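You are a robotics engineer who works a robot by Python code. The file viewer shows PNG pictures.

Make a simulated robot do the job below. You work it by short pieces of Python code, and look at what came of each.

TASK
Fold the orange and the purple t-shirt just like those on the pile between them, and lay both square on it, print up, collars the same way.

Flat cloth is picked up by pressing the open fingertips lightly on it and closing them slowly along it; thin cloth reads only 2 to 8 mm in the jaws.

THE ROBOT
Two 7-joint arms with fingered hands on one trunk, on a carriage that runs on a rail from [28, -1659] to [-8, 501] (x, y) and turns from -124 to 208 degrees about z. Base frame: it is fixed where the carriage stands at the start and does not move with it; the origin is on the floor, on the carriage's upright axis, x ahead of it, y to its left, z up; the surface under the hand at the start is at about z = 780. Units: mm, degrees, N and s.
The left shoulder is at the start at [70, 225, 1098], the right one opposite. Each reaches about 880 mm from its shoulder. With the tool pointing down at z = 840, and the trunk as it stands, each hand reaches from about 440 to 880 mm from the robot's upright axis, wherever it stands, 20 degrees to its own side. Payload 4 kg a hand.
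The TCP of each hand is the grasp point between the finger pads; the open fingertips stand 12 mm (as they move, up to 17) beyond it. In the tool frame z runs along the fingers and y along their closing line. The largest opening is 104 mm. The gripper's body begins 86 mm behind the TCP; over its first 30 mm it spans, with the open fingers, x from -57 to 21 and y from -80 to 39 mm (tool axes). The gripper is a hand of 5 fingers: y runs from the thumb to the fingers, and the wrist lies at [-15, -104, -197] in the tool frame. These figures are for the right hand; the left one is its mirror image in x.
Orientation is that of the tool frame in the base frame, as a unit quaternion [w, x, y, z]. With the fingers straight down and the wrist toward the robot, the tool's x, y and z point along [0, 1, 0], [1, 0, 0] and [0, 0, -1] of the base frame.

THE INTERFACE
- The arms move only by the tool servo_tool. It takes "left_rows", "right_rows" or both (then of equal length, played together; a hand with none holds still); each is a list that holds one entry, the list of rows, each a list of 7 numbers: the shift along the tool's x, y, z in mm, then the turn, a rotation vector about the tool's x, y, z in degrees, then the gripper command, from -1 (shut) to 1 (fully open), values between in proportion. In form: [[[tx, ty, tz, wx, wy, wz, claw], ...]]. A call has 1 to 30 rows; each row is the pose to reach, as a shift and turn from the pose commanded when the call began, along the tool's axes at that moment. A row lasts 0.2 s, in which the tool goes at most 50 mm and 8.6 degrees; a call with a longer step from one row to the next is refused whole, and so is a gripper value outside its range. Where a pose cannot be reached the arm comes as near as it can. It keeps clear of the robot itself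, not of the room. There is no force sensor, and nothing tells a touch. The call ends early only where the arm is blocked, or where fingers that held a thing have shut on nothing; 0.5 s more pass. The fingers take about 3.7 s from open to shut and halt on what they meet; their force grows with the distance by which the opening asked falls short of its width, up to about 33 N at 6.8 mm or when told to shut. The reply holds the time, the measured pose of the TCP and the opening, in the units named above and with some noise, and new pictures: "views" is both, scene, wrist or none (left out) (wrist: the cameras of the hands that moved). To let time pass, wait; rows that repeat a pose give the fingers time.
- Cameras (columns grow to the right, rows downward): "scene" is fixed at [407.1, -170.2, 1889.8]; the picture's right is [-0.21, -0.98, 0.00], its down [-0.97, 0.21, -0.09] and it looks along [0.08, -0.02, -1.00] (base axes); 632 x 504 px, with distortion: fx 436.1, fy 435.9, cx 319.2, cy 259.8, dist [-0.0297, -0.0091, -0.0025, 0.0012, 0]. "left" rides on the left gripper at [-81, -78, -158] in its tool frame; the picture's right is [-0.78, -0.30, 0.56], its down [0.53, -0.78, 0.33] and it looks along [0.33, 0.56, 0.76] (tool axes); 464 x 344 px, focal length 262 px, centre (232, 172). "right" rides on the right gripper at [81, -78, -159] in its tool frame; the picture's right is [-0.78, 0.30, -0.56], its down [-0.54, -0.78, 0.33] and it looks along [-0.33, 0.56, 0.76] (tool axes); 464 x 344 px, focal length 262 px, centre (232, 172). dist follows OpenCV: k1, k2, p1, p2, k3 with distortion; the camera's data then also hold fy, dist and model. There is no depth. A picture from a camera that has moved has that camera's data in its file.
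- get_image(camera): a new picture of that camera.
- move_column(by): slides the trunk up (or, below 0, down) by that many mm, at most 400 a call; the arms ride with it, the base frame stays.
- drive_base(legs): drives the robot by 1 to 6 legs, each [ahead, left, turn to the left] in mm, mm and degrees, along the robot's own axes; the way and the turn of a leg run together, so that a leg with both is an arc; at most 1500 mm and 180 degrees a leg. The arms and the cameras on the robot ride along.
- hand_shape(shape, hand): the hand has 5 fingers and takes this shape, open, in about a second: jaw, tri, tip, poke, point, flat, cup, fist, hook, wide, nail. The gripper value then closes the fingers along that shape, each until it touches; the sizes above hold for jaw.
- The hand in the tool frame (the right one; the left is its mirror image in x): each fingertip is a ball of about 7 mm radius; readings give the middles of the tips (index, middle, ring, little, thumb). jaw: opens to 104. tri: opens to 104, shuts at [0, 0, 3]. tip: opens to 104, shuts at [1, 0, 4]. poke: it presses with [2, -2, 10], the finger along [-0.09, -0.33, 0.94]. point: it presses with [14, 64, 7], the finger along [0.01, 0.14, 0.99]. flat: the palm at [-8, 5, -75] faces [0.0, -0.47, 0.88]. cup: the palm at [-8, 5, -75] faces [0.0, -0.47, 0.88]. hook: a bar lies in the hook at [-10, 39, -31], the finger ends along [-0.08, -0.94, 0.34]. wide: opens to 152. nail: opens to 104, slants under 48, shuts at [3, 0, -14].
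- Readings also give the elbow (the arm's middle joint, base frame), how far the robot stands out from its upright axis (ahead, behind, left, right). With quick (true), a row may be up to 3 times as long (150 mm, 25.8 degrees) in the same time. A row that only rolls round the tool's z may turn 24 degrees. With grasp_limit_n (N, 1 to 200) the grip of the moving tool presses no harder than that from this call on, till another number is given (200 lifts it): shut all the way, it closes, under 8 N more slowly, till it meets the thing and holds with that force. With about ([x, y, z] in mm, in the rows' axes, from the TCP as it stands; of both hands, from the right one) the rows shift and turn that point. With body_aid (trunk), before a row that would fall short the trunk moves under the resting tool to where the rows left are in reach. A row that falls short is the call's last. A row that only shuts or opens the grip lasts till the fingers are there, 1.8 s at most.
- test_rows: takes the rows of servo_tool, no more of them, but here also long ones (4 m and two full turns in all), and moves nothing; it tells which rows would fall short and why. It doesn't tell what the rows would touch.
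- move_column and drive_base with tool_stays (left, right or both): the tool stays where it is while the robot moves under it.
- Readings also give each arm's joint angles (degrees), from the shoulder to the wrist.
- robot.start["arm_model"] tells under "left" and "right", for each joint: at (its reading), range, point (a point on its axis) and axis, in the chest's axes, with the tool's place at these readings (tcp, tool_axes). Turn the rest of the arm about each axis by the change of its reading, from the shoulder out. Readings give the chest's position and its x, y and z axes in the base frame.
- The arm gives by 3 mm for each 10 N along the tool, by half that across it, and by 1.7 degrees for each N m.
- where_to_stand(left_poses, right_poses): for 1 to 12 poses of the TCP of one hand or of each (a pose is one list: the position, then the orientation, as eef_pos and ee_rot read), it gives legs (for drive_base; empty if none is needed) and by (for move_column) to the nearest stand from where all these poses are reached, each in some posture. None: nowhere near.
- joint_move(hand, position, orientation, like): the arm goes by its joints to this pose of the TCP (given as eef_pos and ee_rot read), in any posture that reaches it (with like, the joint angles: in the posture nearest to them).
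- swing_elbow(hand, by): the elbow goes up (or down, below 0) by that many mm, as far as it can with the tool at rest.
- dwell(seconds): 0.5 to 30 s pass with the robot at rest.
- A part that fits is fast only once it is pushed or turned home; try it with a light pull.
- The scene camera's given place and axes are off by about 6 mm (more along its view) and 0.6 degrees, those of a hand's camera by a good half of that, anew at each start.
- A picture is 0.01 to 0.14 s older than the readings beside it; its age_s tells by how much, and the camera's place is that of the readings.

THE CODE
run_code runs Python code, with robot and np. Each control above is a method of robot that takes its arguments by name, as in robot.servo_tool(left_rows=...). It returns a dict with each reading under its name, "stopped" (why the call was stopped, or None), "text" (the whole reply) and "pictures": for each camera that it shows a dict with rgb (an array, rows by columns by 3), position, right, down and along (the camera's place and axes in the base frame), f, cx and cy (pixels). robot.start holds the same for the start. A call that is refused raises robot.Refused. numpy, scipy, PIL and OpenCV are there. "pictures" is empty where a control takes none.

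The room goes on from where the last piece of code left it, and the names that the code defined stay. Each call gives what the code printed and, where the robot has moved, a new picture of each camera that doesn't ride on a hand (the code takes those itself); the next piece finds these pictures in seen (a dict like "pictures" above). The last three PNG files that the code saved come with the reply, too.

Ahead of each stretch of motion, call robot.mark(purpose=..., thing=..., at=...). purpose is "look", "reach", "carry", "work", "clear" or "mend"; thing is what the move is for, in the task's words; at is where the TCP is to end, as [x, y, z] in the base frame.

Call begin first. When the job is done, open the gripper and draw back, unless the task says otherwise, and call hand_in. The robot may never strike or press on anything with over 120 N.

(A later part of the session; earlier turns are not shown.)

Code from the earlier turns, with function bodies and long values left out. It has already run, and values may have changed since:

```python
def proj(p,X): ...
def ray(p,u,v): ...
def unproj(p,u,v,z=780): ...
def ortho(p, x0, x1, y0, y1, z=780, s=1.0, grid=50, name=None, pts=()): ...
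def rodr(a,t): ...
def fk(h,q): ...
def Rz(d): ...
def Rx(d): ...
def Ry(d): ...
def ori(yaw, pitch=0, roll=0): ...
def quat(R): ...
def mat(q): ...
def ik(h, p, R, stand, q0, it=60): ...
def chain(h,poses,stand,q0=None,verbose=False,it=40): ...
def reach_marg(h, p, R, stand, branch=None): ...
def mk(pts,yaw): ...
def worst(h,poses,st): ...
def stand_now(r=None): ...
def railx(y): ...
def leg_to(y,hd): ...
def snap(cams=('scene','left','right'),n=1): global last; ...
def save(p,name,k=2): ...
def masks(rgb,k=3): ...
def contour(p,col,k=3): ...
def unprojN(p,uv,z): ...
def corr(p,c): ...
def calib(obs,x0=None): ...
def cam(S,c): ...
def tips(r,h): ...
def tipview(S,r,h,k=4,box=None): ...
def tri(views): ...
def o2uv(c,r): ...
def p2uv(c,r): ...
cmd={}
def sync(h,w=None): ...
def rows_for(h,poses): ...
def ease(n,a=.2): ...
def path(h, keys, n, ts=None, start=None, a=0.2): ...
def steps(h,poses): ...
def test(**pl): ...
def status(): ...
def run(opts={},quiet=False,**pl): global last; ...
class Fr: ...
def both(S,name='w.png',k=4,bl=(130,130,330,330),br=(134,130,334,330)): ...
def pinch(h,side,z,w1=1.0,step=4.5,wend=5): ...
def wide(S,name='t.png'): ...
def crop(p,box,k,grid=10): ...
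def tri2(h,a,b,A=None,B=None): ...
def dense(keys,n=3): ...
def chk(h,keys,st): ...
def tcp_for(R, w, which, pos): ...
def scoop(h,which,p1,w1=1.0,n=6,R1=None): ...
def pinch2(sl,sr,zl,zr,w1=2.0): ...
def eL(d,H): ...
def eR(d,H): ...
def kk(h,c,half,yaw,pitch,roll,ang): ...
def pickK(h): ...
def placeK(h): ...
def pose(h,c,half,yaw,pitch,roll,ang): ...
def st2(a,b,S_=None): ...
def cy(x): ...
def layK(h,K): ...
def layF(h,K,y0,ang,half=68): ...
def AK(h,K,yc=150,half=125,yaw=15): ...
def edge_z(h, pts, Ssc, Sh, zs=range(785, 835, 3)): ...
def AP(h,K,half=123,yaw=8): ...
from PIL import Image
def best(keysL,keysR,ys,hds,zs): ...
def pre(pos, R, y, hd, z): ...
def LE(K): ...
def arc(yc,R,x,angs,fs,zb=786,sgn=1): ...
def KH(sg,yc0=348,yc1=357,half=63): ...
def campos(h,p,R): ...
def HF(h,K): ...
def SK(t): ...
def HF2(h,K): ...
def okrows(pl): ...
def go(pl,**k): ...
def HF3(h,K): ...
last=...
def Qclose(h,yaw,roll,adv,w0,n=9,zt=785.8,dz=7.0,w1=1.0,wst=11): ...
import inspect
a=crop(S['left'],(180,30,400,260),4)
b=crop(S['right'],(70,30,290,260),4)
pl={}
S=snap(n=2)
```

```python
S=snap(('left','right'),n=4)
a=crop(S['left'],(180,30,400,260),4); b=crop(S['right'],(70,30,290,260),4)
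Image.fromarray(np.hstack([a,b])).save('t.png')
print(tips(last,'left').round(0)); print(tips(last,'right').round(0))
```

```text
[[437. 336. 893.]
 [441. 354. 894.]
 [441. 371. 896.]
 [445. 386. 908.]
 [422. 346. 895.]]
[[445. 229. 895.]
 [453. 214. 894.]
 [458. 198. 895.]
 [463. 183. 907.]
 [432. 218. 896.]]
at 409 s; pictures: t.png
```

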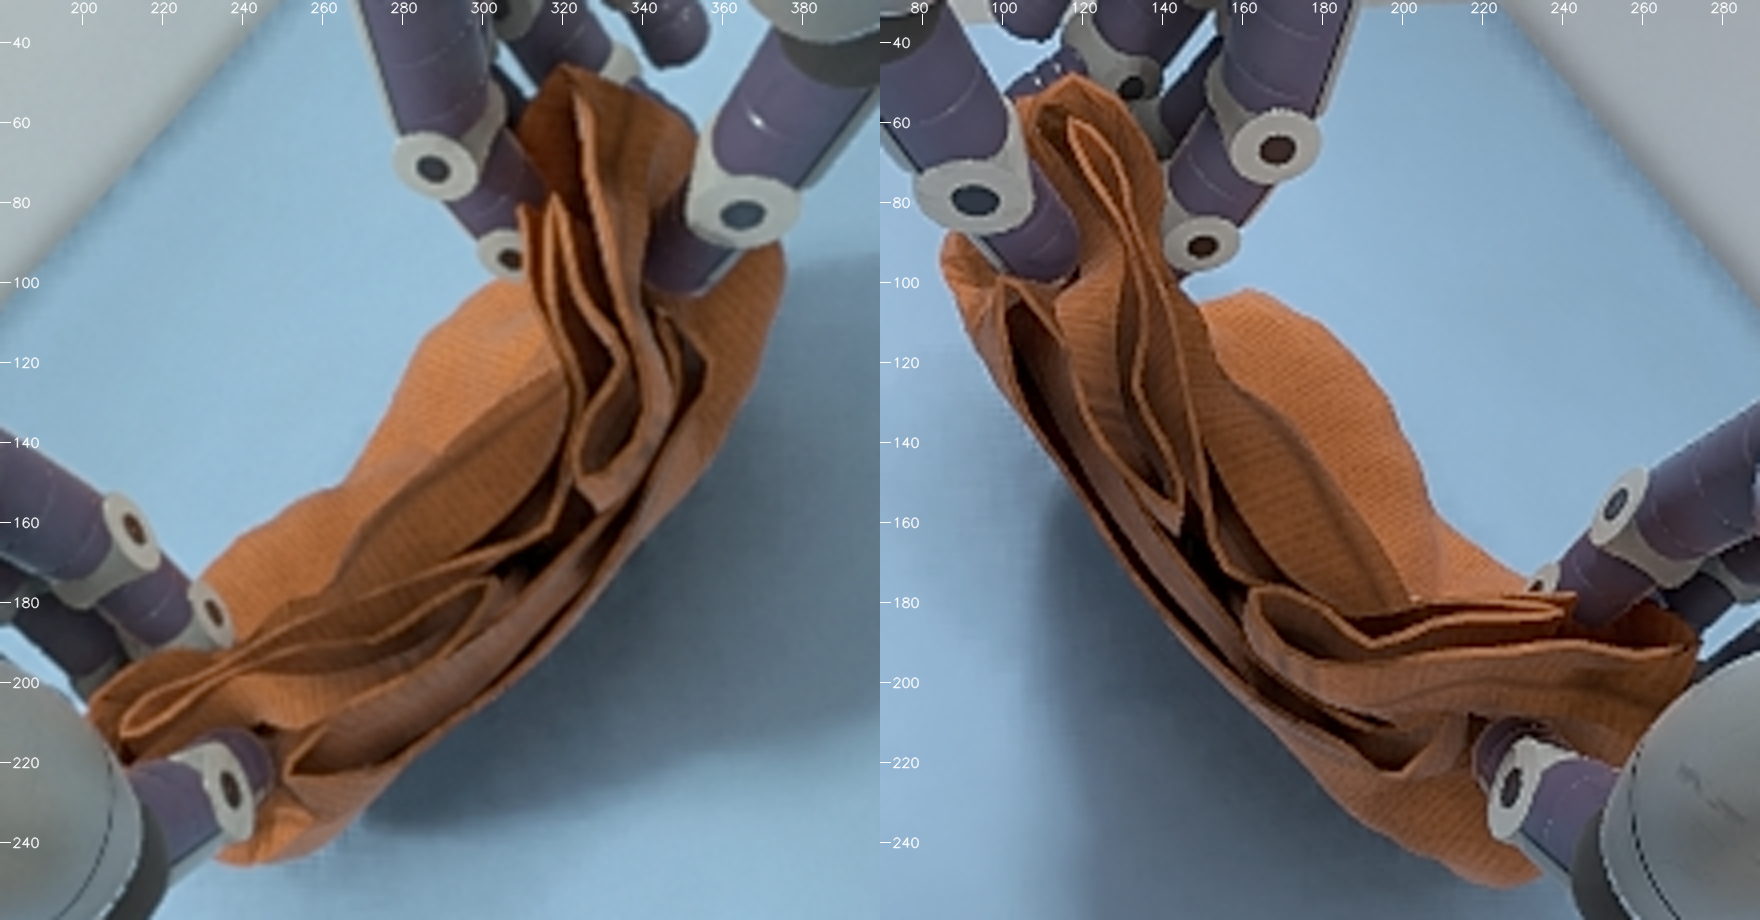

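```python
def LK(h,x,z,pt,ax=5,half=64.5,toe=22,dy=0,dl=0):
    s=1 if h=='left' else -1
    c=np.array([x,cy(x)+dy,z]); p=c+Rz(ax)@np.array([s*dl,s*half,0])
    return p,(ax-s*toe,pt,-2 if h=='left' else 3)
K=[(405,1045,-10),(412,1010,-8),(470,965,0),(530,910,10),(575,865,20),(592,842,25)]
kL=[LK('left',*k) for k in K]; kR=[LK('right',*k) for k in K]
import time; t0=time.time()
r=best(kL,kR,[-165,-205,-245],[0,5],[1180,1227,1260,1300]); print(r[:12],time.time()-t0)
```

```text
[(-21, -17, -21, -245, 5, 1300), (-24, -24, -10, -205, 0, 1300), (-25, 4, -25, -165, 0, 1300), (-36, -31, -36, -245, 5, 1180), (-38, -33, -38, -245, 5, 1260), (-39, -4, -39, -165, 0, 1180), (-40, -40, -26, -205, 0, 1180), (-42, -5, -42, -165, 0, 1260), (-42, -42, -27, -205, 0, 1260), (-43, -38, -43, -245, 5, 1227), (-46, -10, -46, -165, 0, 1227), (-47, 3, -47, -205, 5, 1300)] 6.41206955909729
at 409 s; pictures: none, as the robot has not moved
```

```python
for st in [(0,-205,2,1227),(0,-205,2,1300),(0,-205,2,1380)]:
  for k in [(405,1045,-10),(405,1045,-25),(405,1045,10),(430,1045,-10),(460,1045,-10),(460,1045,-25),(412,1010,-8),(430,1010,-8),(430,1010,-25),(470,965,0),(530,910,10),(575,865,20),(592,842,25)]:
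    o=[]
    for h in ['left','right']:
        p,a=LK(h,*k); e,m,q=reach_marg(h,p,ori(*a),st,'b'); o.append((round(e),None if m is None else round(m),None if q is None else np.round(q).astype(int).tolist()))
    print(st[3],k,o)
```

```text
1227 (405, 1045, -10) [(32, 3, [68, 36, -71, 141, 37, -98, 75]), (46, 3, [49, 44, -49, 141, 41, -91, 54])]
1227 (405, 1045, -25) [(101, 3, [38, 32, -58, 141, 5, -97, 56]), (123, 3, [22, 41, -34, 141, 21, -81, 42])]
1227 (405, 1045, 10) [(0, 13, [83, 34, -76, 131, 66, -93, 75]), (0, 11, [73, 43, -65, 133, 67, -93, 60])]
1227 (430, 1045, -10) [(0, 3, [64, 36, -66, 141, 36, -96, 69]), (4, 3, [49, 42, -47, 141, 42, -89, 50])]
1227 (460, 1045, -10) [(0, 9, [60, 35, -61, 135, 36, -94, 62]), (0, 8, [48, 40, -46, 136, 42, -88, 46])]
1227 (460, 1045, -25) [(13, 3, [39, 32, -52, 141, 11, -89, 52]), (14, 3, [29, 38, -35, 141, 24, -77, 38])]
1227 (412, 1010, -8) [(8, 3, [56, 35, -67, 141, 30, -97, 68]), (20, 3, [41, 42, -47, 141, 36, -89, 49])]
1227 (430, 1010, -8) [(0, 5, [55, 34, -64, 139, 31, -95, 64]), (0, 4, [42, 41, -47, 140, 37, -88, 47])]
1227 (430, 1010, -25) [(44, 3, [27, 31, -51, 141, 1, -87, 48]), (53, 3, [16, 37, -32, 141, 17, -74, 35])]
1227 (470, 965, 0) [(0, 18, [50, 32, -60, 126, 34, -92, 54]), (0, 18, [43, 37, -49, 126, 40, -86, 41])]
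1227 (530, 910, 10) [(0, 27, [49, 26, -57, 105, 39, -88, 42]), (0, 30, [46, 29, -51, 105, 44, -85, 31])]
1227 (575, 865, 20) [(0, 29, [52, 18, -57, 83, 44, -86, 32]), (0, 30, [52, 21, -54, 82, 48, -85, 22])]
1227 (592, 842, 25) [(0, 30, [54, 14, -58, 71, 46, -85, 27]), (0, 31, [54, 16, -56, 70, 49, -84, 18])]
1300 (405, 1045, -10) [(11, 3, [39, 33, -61, 141, 16, -96, 58]), (25, 3, [26, 40, -43, 141, 26, -85, 42])]
1300 (405, 1045, -25) [(51, 3, [13, 29, -51, 141, -10, -81, 43]), (67, 3, [2, 35, -30, 141, 10, -67, 30])]
1300 (405, 1045, 10) [(0, 13, [65, 33, -74, 131, 50, -94, 70]), (0, 11, [55, 41, -61, 133, 52, -92, 54])]
1300 (430, 1045, -10) [(0, 6, [40, 33, -59, 138, 18, -93, 56]), (0, 5, [30, 40, -43, 139, 28, -83, 41])]
1300 (460, 1045, -10) [(0, 11, [40, 32, -55, 133, 20, -89, 52]), (0, 10, [32, 38, -42, 134, 30, -81, 38])]
1300 (460, 1045, -25) [(0, 6, [23, 32, -50, 138, -1, -76, 46]), (0, 6, [15, 37, -35, 138, 14, -65, 34])]
1300 (412, 1010, -8) [(0, 6, [32, 32, -59, 138, 13, -91, 54]), (0, 5, [23, 40, -44, 139, 23, -81, 40])]
1300 (430, 1010, -8) [(0, 9, [33, 32, -57, 135, 14, -89, 52]), (0, 8, [25, 38, -44, 136, 25, -80, 39])]
1300 (430, 1010, -25) [(0, 5, [14, 32, -52, 139, -10, -72, 47]), (0, 5, [5, 38, -35, 139, 7, -59, 34])]
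1300 (470, 965, 0) [(0, 22, [35, 29, -55, 122, 22, -85, 47]), (0, 22, [30, 34, -46, 122, 30, -79, 34])]
1300 (530, 910, 10) [(0, 34, [39, 23, -54, 100, 31, -81, 37]), (0, 37, [37, 26, -49, 99, 36, -78, 26])]
1300 (575, 865, 20) [(0, 36, [45, 15, -55, 76, 37, -79, 27]), (0, 38, [45, 18, -52, 75, 41, -77, 18])]
1300 (592, 842, 25) [(0, 33, [48, 10, -55, 62, 40, -77, 22]), (0, 35, [48, 12, -53, 61, 43, -77, 12])]
1380 (405, 1045, -10) [(0, 9, [20, 32, -57, 135, 2, -83, 49]), (0, 7, [12, 39, -43, 137, 14, -72, 37])]
1380 (405, 1045, -25) [(0, 8, [4, 33, -52, 136, -19, -64, 49]), (0, 7, [-5, 38, -35, 137, -1, -50, 35])]
1380 (405, 1045, 10) [(0, 17, [43, 31, -66, 127, 32, -93, 59]), (0, 16, [35, 38, -55, 128, 37, -89, 44])]
1380 (430, 1045, -10) [(0, 12, [22, 31, -54, 132, 5, -81, 47]), (0, 11, [15, 37, -42, 133, 17, -71, 35])]
1380 (460, 1045, -10) [(0, 17, [24, 30, -52, 127, 9, -78, 45]), (0, 16, [19, 36, -42, 128, 20, -70, 33])]
1380 (460, 1045, -25) [(0, 15, [10, 31, -48, 129, -10, -61, 45]), (0, 14, [4, 36, -35, 130, 7, -50, 31])]
1380 (412, 1010, -8) [(0, 14, [17, 31, -55, 130, 1, -78, 47]), (0, 13, [10, 38, -43, 131, 14, -68, 35])]
1380 (430, 1010, -8) [(0, 16, [18, 30, -54, 128, 4, -77, 46]), (0, 16, [13, 36, -43, 128, 16, -68, 34])]
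1380 (430, 1010, -25) [(0, 15, [2, 31, -49, 129, -18, -56, 48]), (0, 15, [-4, 36, -35, 129, 0, -44, 33])]
1380 (470, 965, 0) [(0, 30, [23, 27, -53, 114, 13, -74, 41]), (0, 30, [20, 32, -46, 114, 23, -69, 29])]
1380 (530, 910, 10) [(0, 43, [32, 20, -53, 91, 24, -71, 33]), (0, 46, [30, 23, -49, 90, 31, -68, 21])]
1380 (575, 865, 20) [(0, 34, [40, 11, -54, 64, 33, -68, 22]), (0, 36, [40, 13, -51, 63, 37, -67, 12])]
1380 (592, 842, 25) [(0, 27, [45, 4, -54, 47, 37, -66, 16]), (0, 29, [46, 6, -52, 45, 40, -65, 6])]
at 409 s; pictures: none, as the robot has not moved
```

```python
robot.mark(purpose='carry',thing='folded orange t-shirt',at=[432,282,1042])
last=robot.move_column(by=146)
sync('left',1); sync('right',1); status()
S=snap(n=2)
a=crop(S['left'],(180,30,400,260),4); b=crop(S['right'],(70,30,290,260),4)
Image.fromarray(np.hstack([a,b])).save('t.png')
Image.fromarray(crop(S['scene'],(20,230,240,400),5)).save('s.png')
```

```text
left [427.2, 346.9, 1040.7] err [0. 0. 0.] [0. 0. 0.] w 6.8 q [67.0, 38.0, -100.4, 130.5, 13.1, -74.2, 85.8]
right [436.7, 218.4, 1041.1] err [0. 0. 0.] [0. 0. 0.] w 13.6 q [75.4, 50.9, -109.1, 132.7, 13.1, -58.0, 84.9]
t 411.1 stopped None chest [-4.3, 295.0, 1372.9]
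at 412 s; pictures: scene, t.png, s.png
```

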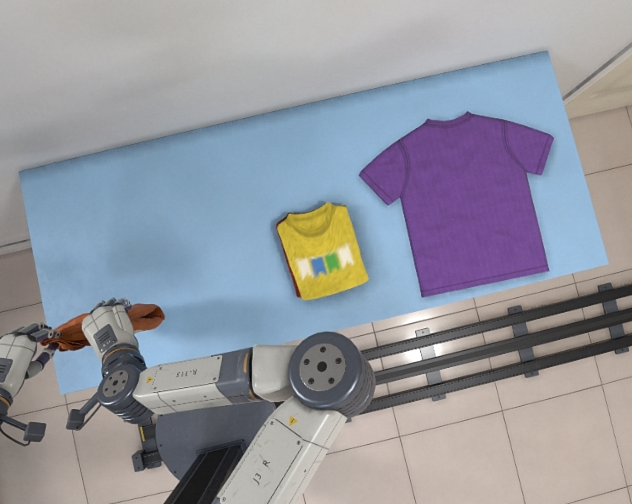

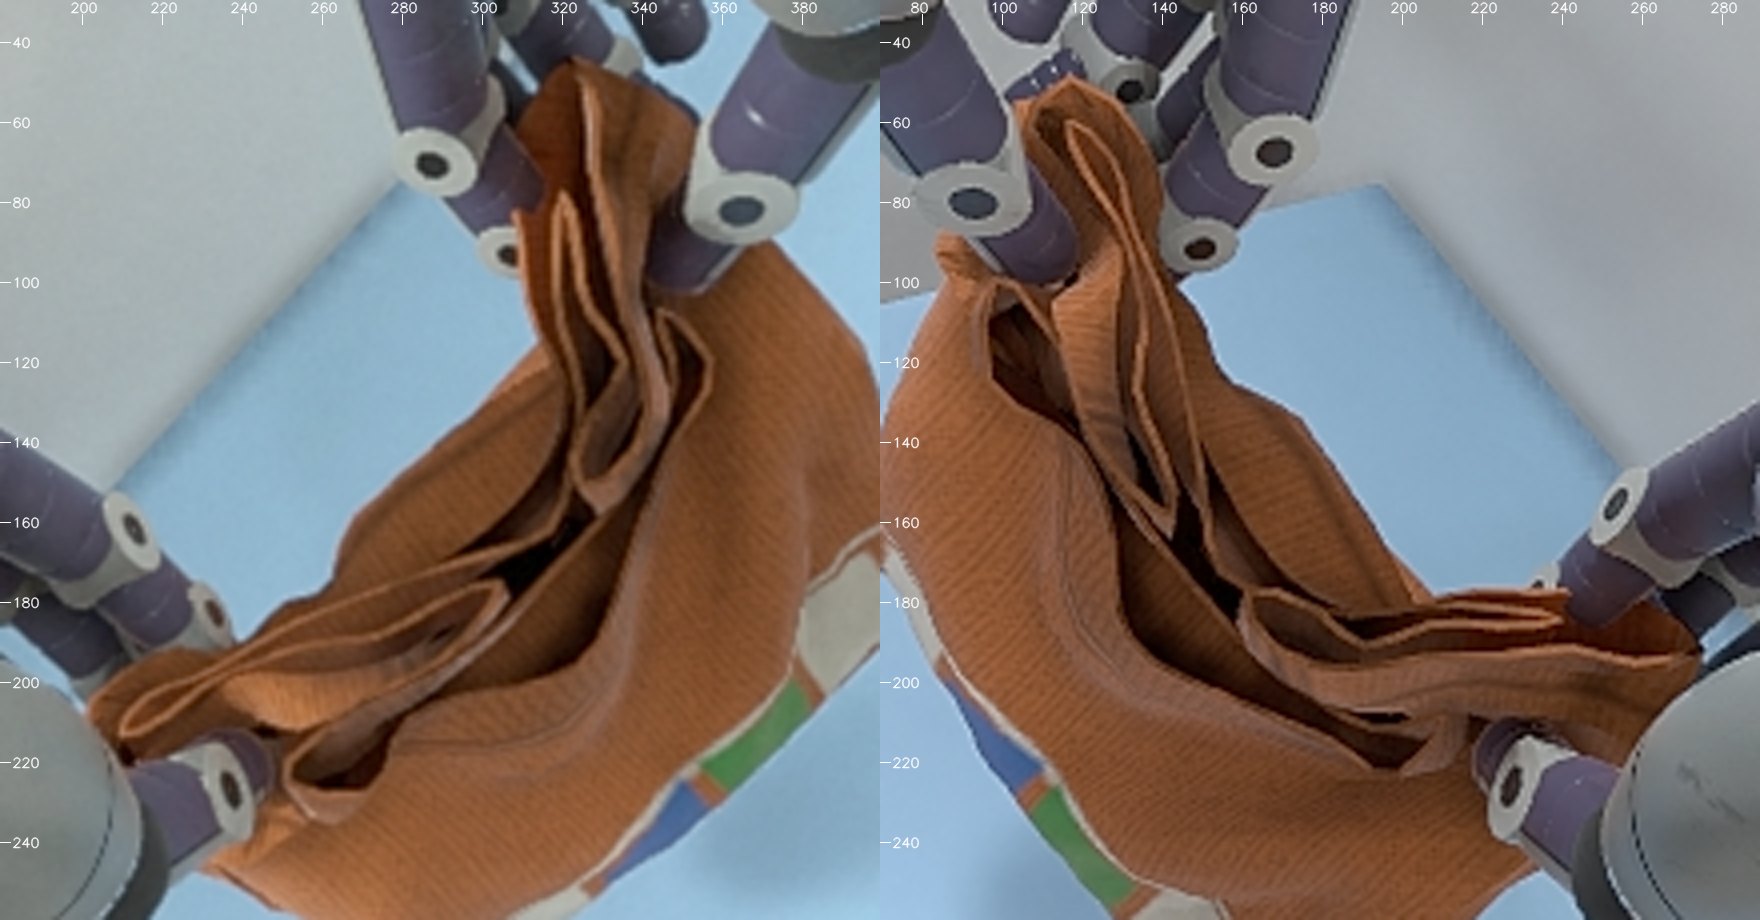

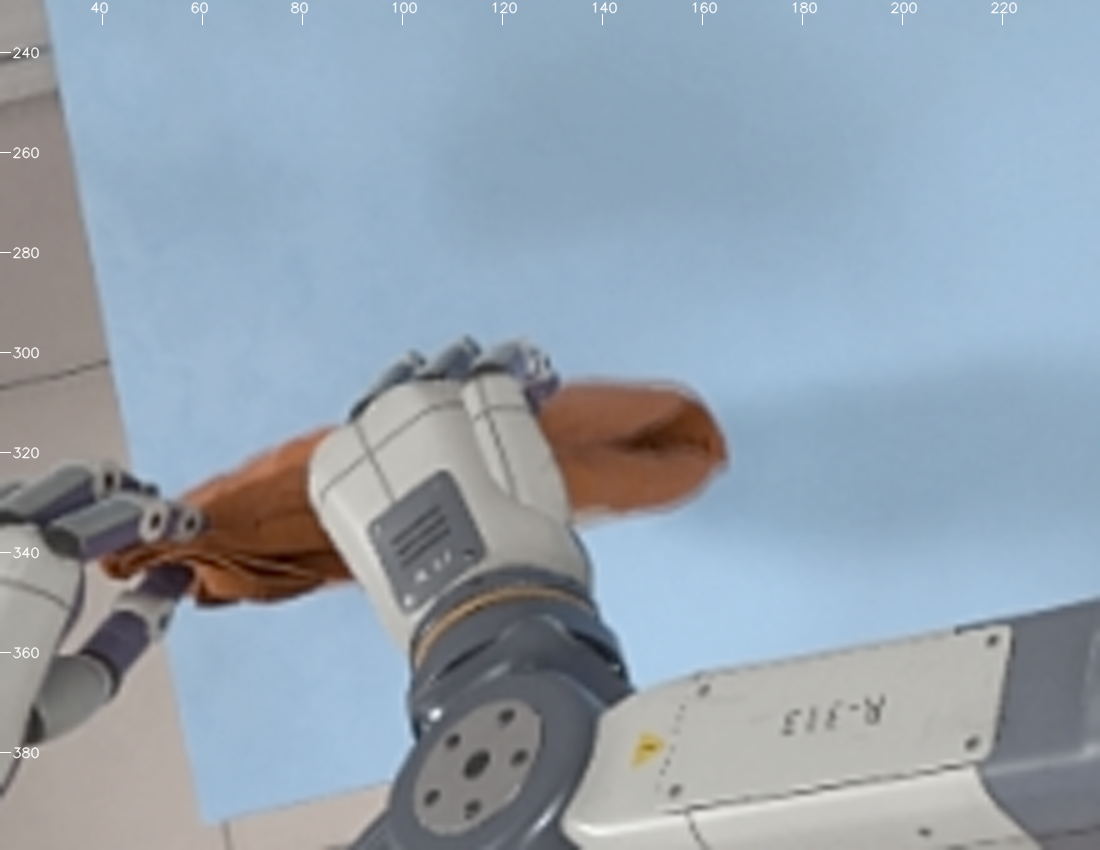

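```python
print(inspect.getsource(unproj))
C=cam(S,'scene')
for z in [830,840,850,860,870,880]: print(z,unproj(C,(165,321),z))
wide(S,'t.png')
print(stand_now())
```

```text
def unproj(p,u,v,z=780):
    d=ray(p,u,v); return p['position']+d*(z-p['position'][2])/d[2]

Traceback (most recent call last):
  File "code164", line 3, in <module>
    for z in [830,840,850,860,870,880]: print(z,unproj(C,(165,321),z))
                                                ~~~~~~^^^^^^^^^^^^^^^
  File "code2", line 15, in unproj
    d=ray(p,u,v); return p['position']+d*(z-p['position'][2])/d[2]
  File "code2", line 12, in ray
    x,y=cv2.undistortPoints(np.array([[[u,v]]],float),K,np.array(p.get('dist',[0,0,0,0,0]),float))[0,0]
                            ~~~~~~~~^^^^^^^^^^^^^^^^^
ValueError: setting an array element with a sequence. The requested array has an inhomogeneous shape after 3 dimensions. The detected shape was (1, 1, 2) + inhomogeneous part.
at 412 s; pictures: none, as the robot has not moved
```

```python
for z in [830,840,850,860,870,880]: print(z,unproj(C,165,321,z).round(0))
wide(S,'t.png')
print(stand_now())
```

```text
830 [422. 198. 830.]
840 [422. 194. 840.]
850 [422. 191. 850.]
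860 [422. 187. 860.]
870 [422. 184. 870.]
880 [422. 180. 880.]
(-4.3, 295.0, np.float64(2.1548138882171104), 1372.9)
at 412 s; pictures: t.png
```

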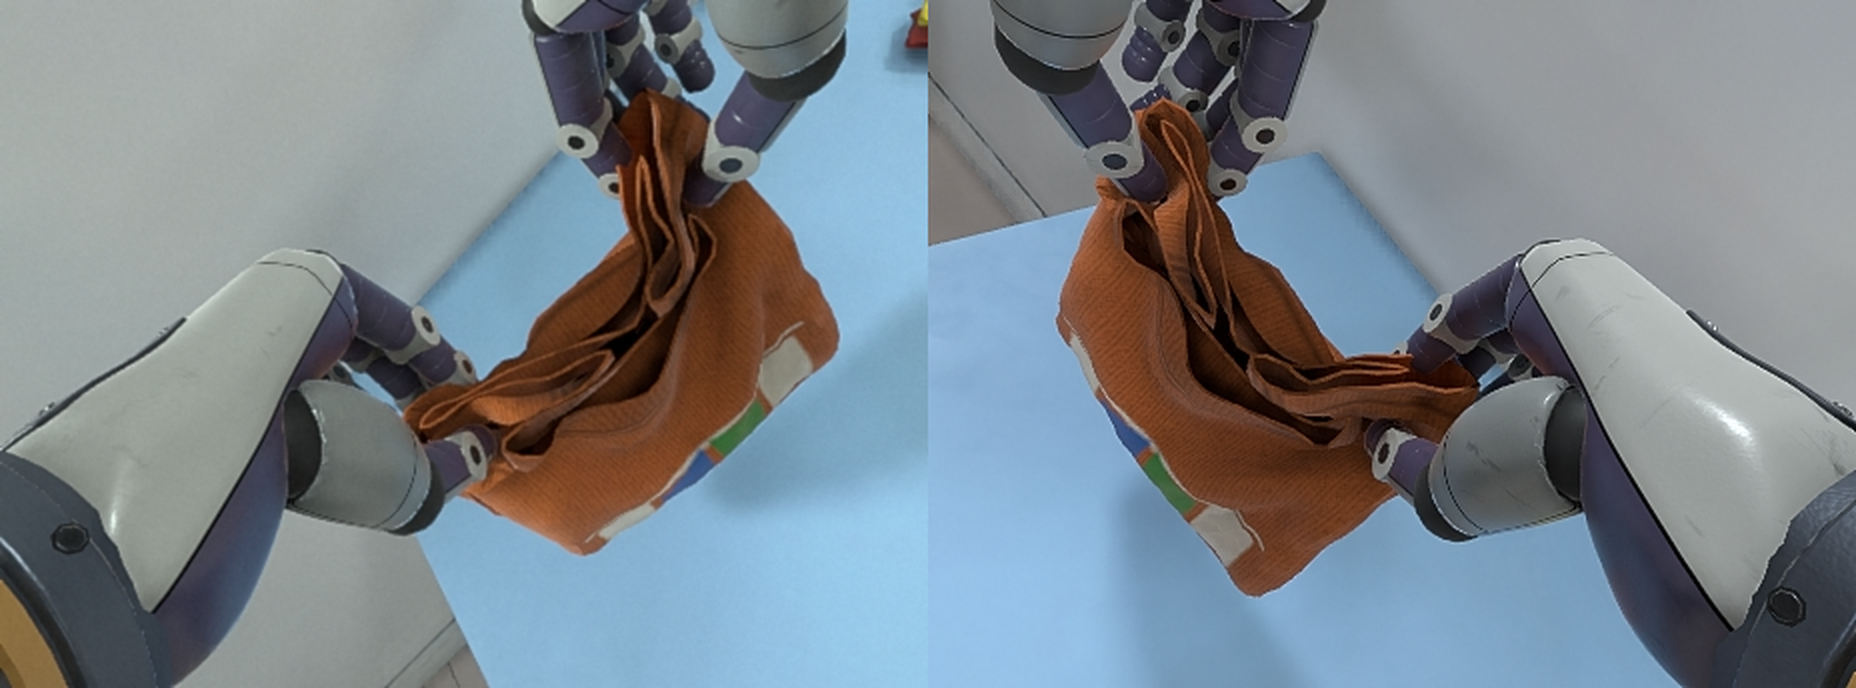

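```python
robot.mark(purpose='carry',thing='folded orange t-shirt to the pile',at=[439,-210,1041])
last=robot.drive_base(legs=[leg_to(-204,3.0)])
sync('left',1); sync('right',1); status(); print(stand_now())
S=snap(n=2)
wide(S,'t.png')
ortho(cam(S,'scene'),300,700,-420,0,z=820,s=2.2,name='o.png')
```

```text
left [434.7, -158.0, 1041.8] err [0. 0. 0.] [0. 0. 0.] w 6.8 q [67.0, 38.2, -100.3, 130.7, 13.1, -74.1, 85.9]
right [446.2, -286.0, 1041.7] err [0. 0. 0.] [0. 0. 0.] w 13.2 q [75.4, 50.9, -109.1, 132.7, 13.1, -58.1, 84.9]
t 415.9 stopped None chest [4.2, -215.3, 1373.0]
(4.2, -215.3, np.float64(2.94051510769612), 1373.0)
at 416 s; pictures: scene, t.png, o.png
```

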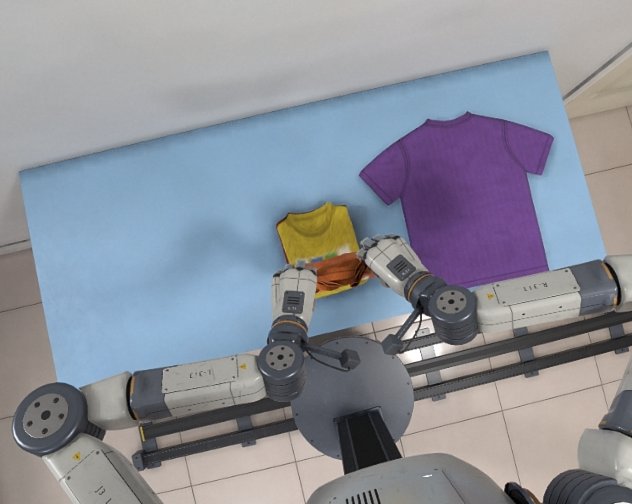

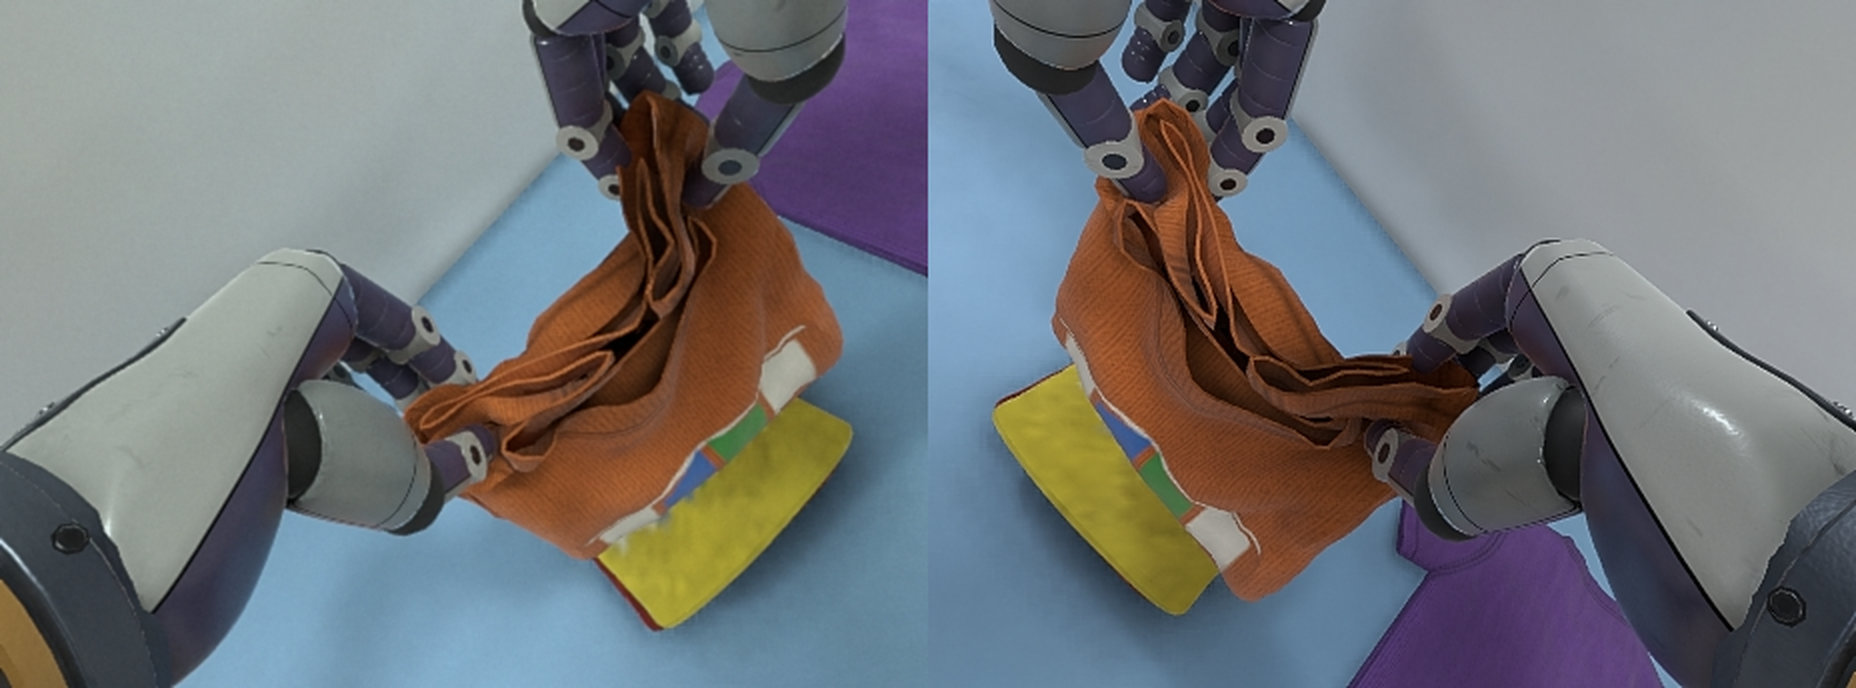

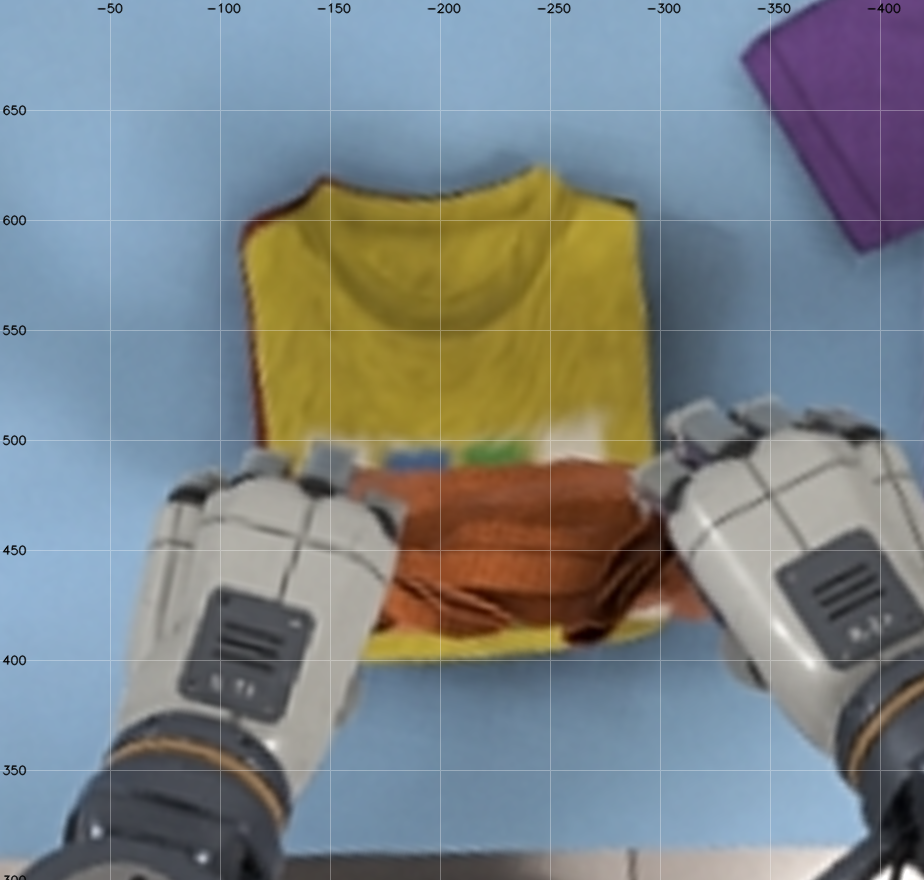

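```python
S=snap(('left','right'),n=2)
a=crop(S['left'],(270,140,450,320),5); b=crop(S['right'],(20,140,200,320),5)
Image.fromarray(np.hstack([a,b])).save('t.png')
def LP(h,K,dy=0):
    out=[]
    for k in K:
        p,a=LK(h,*k,dy=dy); out.append((p,ori(*a),None))
    return out
K=[(412,1022,-7),(420,1008,-5),(462,990,0),(500,962,5)]
pl={h:path(h,LP(h,K),16) for h in ['left','right']}
print(test(**pl))
```

```text
left steps (np.float64(11.3), np.float64(1.3))
right steps (np.float64(11.3), np.float64(1.3))
every row is in reach
left fingertips at the last pose, as now bent (base frame): [[503.0, -151.0, 956.0], [507.0, -134.0, 957.0], [508.0, -116.0, 961.0], [514.0, -102.0, 972.0], [490.0, -142.0, 961.0]]
right fingertips at the last pose, as now bent (base frame): [[514.0, -258.0, 958.0], [521.0, -274.0, 957.0], [526.0, -291.0, 960.0], [536.0, -303.0, 971.0], [502.0, -269.0, 963.0]]
{'stopped': None, 'text': 'every row is in reach\nleft fingertips at the last pose, as now bent (base frame): [[503.0, -151.0, 956.0], [507.0, -134.0, 957.0], [508.0, -116.0, 961.0], [514.0, -102.0, 972.0], [490.0, -142.0, 961.0]]\nright fingertips at the last pose, as now bent (base frame): [[514.0, -258.0, 958.0], [521.0, -274.0, 957.0], [526.0, -291.0, 960.0], [536.0, -303.0, 971.0], [502.0, -269.0, 963.0]]', 'every row is in reach': '', 'left fingertips at the last pose, as now bent (base frame)': [[503.0, -151.0, 956.0], [507.0, -134.0, 957.0], [508.0, -116.0, 961.0], [514.0, -102.0, 972.0], [490.0, -142.0, 961.0]], 'right fingertips at the last pose, as now bent (base frame)': [[514.0, -258.0, 958.0], [521.0, -274.0, 957.0], [526.0, -291.0, 960.0], [536.0, -303.0, 971.0], [502.0, -269.0, 963.0]], 'pictures': {}}
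at 416 s; pictures: scene, t.png
```

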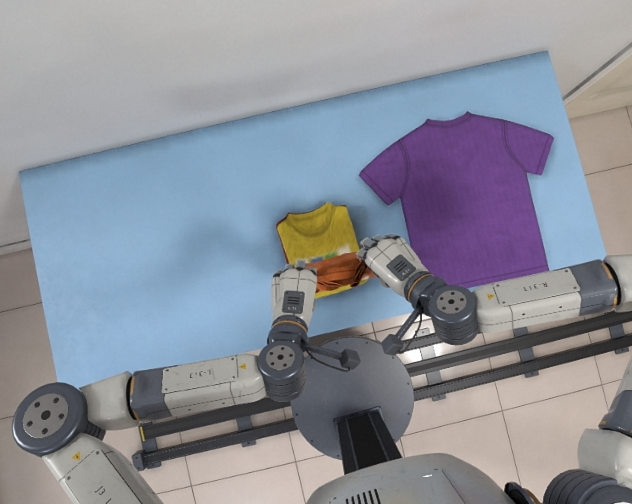

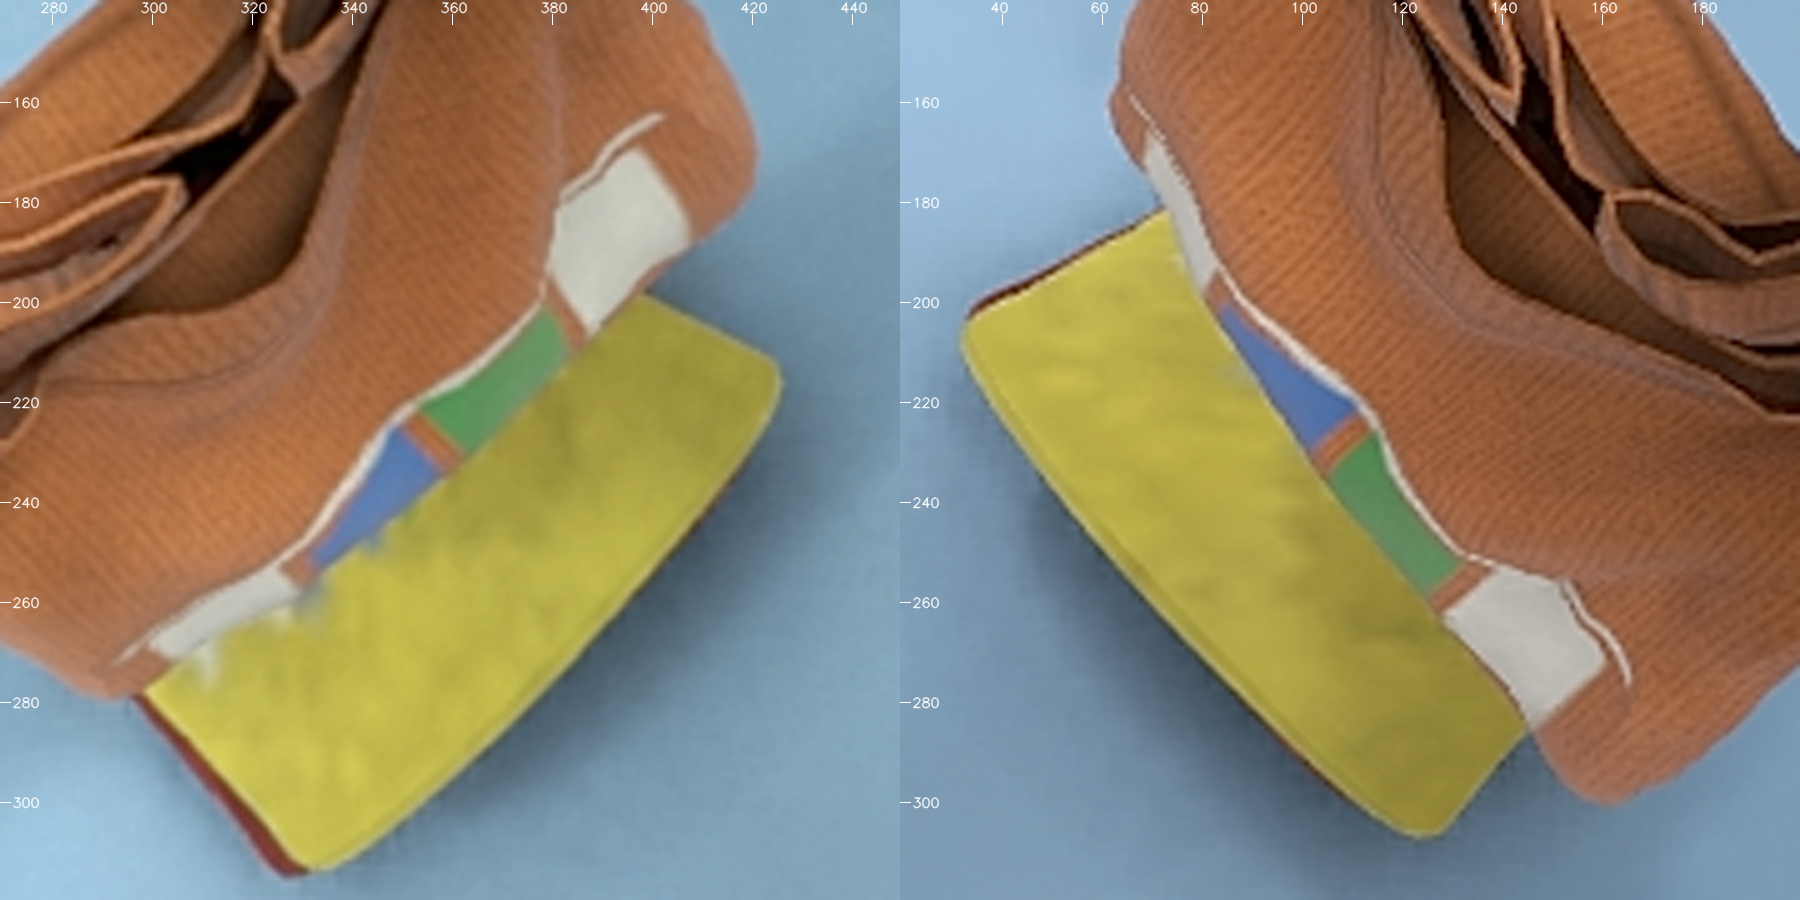

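```python
print('centre',st2((351,222.5),(113,223.5)),'L end',st2((293,272),(65,158)),'R end',st2((402,163),(165,277)))
print('pile',st2((331,313),(33,206)),st2((425,215),(125,306)))
print('orange corners',st2((290,278),(62,162)),st2((420,173),(160,299)))
```

```text
centre (array([ 420.3, -224.9,  928.7]), np.float64(1.4)) L end (array([ 415.5, -152.4,  945.4]), np.float64(1.1)) R end (array([ 422.1, -295.2,  943.5]), np.float64(2.6))
pile (array([ 406. , -132.4,  806.7]), np.float64(0.9)) (array([ 417.2, -301.7,  812.8]), np.float64(0.5))
orange corners (array([ 425.2, -140. ,  914.3]), np.float64(4.2)) (array([ 425.1, -314. ,  893.7]), np.float64(1.7))
at 416 s; pictures: none, as the robot has not moved
```

```python
K=[(406,1026,-6),(408,1008,-4),(452,992,0),(492,964,6)]
pl={h:path(h,LP(h,K,dy=4),18,ts=[.3,.48,.75,1]) for h in ['left','right']}
robot.mark(purpose='carry',thing='folded orange t-shirt onto the pile',at=[492,-202,964])
go(pl)
S=snap(n=2)
wide(S,'t.png')
ortho(cam(S,'scene'),300,700,-420,0,z=825,s=2.2,name='o.png')
```

```text
left [486.2, -138.3, 964.2] err [-0.2 -1.1  0.2] [-0.2  0.1  0.1] w 6.6 q [68.7, 34.3, -101.1, 108.5, 35.4, -59.7, 72.3]
right [497.2, -266.7, 963.8] err [-0.4 -1.  -0.2] [0.1 0.1 0.2] w 12.8 q [77.8, 36.6, -112.0, 108.3, 38.9, -48.9, 72.1]
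t 420.1 stopped None chest [4.0, -216.3, 1373.2]
at 420 s; pictures: scene, t.png, o.png
```

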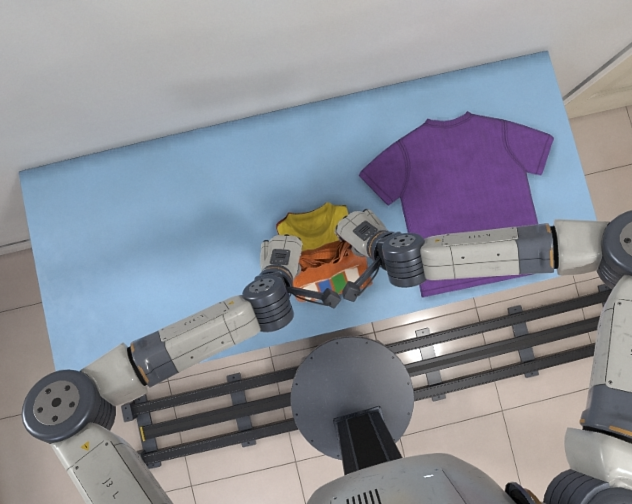

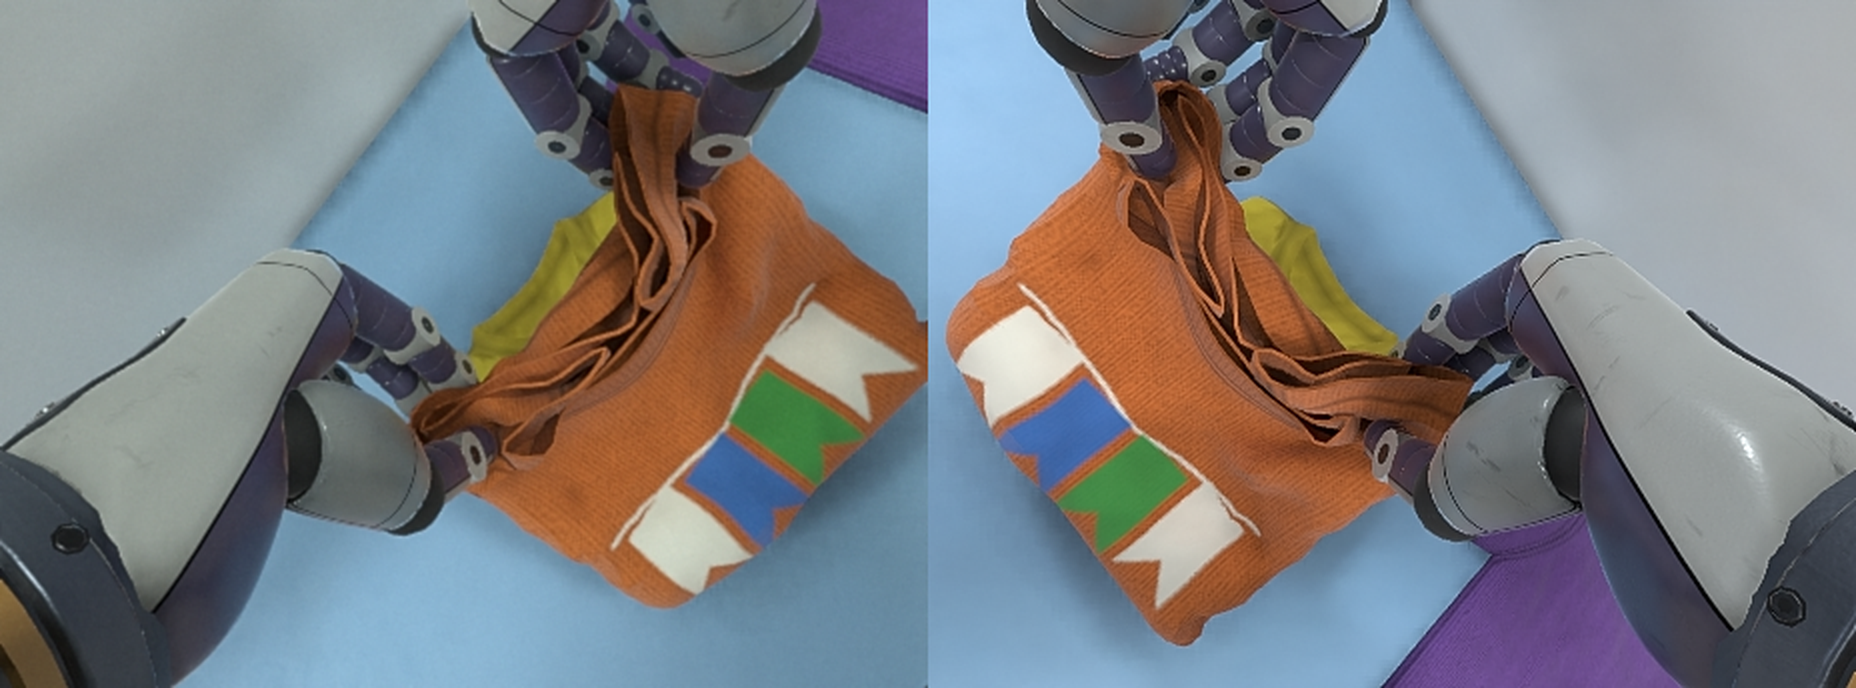

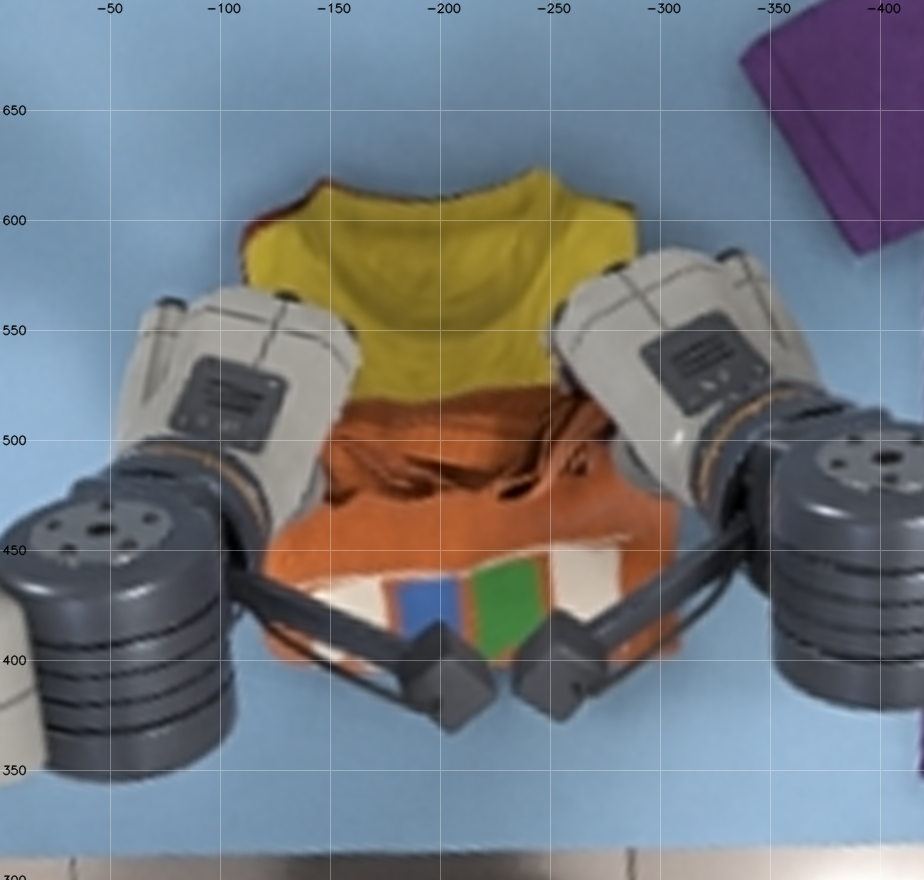

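```python
def LK2(h,x,z,pt,rl,toe=22,half=64.5,ax=5,dy=4,dl=0):
    s=1 if h=='left' else -1
    c=np.array([x,cy(x)+dy,z]); p=c+Rz(ax)@np.array([s*dl,s*half,0])
    return p,ori(ax-s*toe,pt,(-2 if s>0 else 3)-s*rl)
def sep(k): 
    a=campos('left',*LK2('left',*k)); b=campos('right',*LK2('right',*k)); return round(np.linalg.norm(a-b),1)
for k in [(492,964,-10,0),(492,964,6,0),(492,964,6,4),(492,964,6,-4),(540,920,14,4),(540,920,14,3,18),(595,850,25,8),(595,850,25,4,16),(595,850,25,6,16),(595,850,25,8,12)]: print(k,sep(k))
print(st2((811/2,287/2),((1257-928)/2,533/2)),st2((613/2,548/2),((1021-928)/2,286/2)),st2((672/2,604/2),((948-928)/2,330/2)))
```

```text
(492, 964, -10, 0) 70.4
(492, 964, 6, 0) 37.2
(492, 964, 6, 4) 58.1
(492, 964, 6, -4) 17.1
(540, 920, 14, 4) 39.6
(540, 920, 14, 3, 18) 26.6
(595, 850, 25, 8) 33.9
(595, 850, 25, 4, 16) 9.1
(595, 850, 25, 6, 16) 19.7
(595, 850, 25, 8, 12) 29.1
(array([ 455.9, -281.7,  868.8]), np.float64(2.1)) (array([ 432. , -136.7,  889. ]), np.float64(0.6)) (array([ 402.5, -137.2,  875.9]), np.float64(1.2))
at 420 s; pictures: none, as the robot has not moved
```

```python
def LK3(h,x,z,th,pt=-2,toe=22,half=64.5,ax=5,dy=4,dl=0):
    s=1 if h=='left' else -1
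    c=np.array([x,cy(x)+dy,z]); p=c+Rz(ax)@np.array([s*dl,s*half,0])
    return p,Rz(ax)@Ry(th)@ori(-s*toe,pt,-2 if s>0 else 3),None
K=[(530,935,12,0),(568,890,20),(590,856,26)]
print([round(np.linalg.norm(campos('left',*LK3('left',*k)[:2])-campos('right',*LK3('right',*k)[:2]))) for k in K], LK3('left',*K[-1])[1][:,2])
pl={h:path(h,[LK3(h,*k) for k in K],14) for h in ['left','right']}
print([round(np.linalg.norm(campos('left',*a[:2])-campos('right',*b[:2]))) for a,b in zip(pl['left'],pl['right'])])
robot.mark(purpose='carry',thing='folded orange t-shirt onto the pile',at=[590,-193,856])
go(pl)
S=snap(n=2)
wide(S,'t.png')
ortho(cam(S,'scene'),300,700,-420,0,z=835,s=2.2,name='o.png')
```

```text
[50, 54, 54] [-0.41496283 -0.08190192 -0.90614454]
[38, 40, 44, 47, 50, 51, 52, 53, 54, 54, 54, 54, 54, 54]
left [584.2, -129.1, 856.4] err [-0.2 -0.5  0.4] [ 0.3  0.  -0.1] w 5.5 q [63.0, 16.5, -97.6, 55.6, 79.9, -45.5, 26.0]
right [595.6, -258.4, 855.7] err [-0.  -1.2 -0.3] [0.3 0.3 0. ] w 12.5 q [66.9, 16.2, -106.4, 52.4, 94.8, -41.3, 15.1]
t 423.6 stopped None chest [4.0, -216.4, 1372.7]
at 426 s; pictures: scene, t.png, o.png
```

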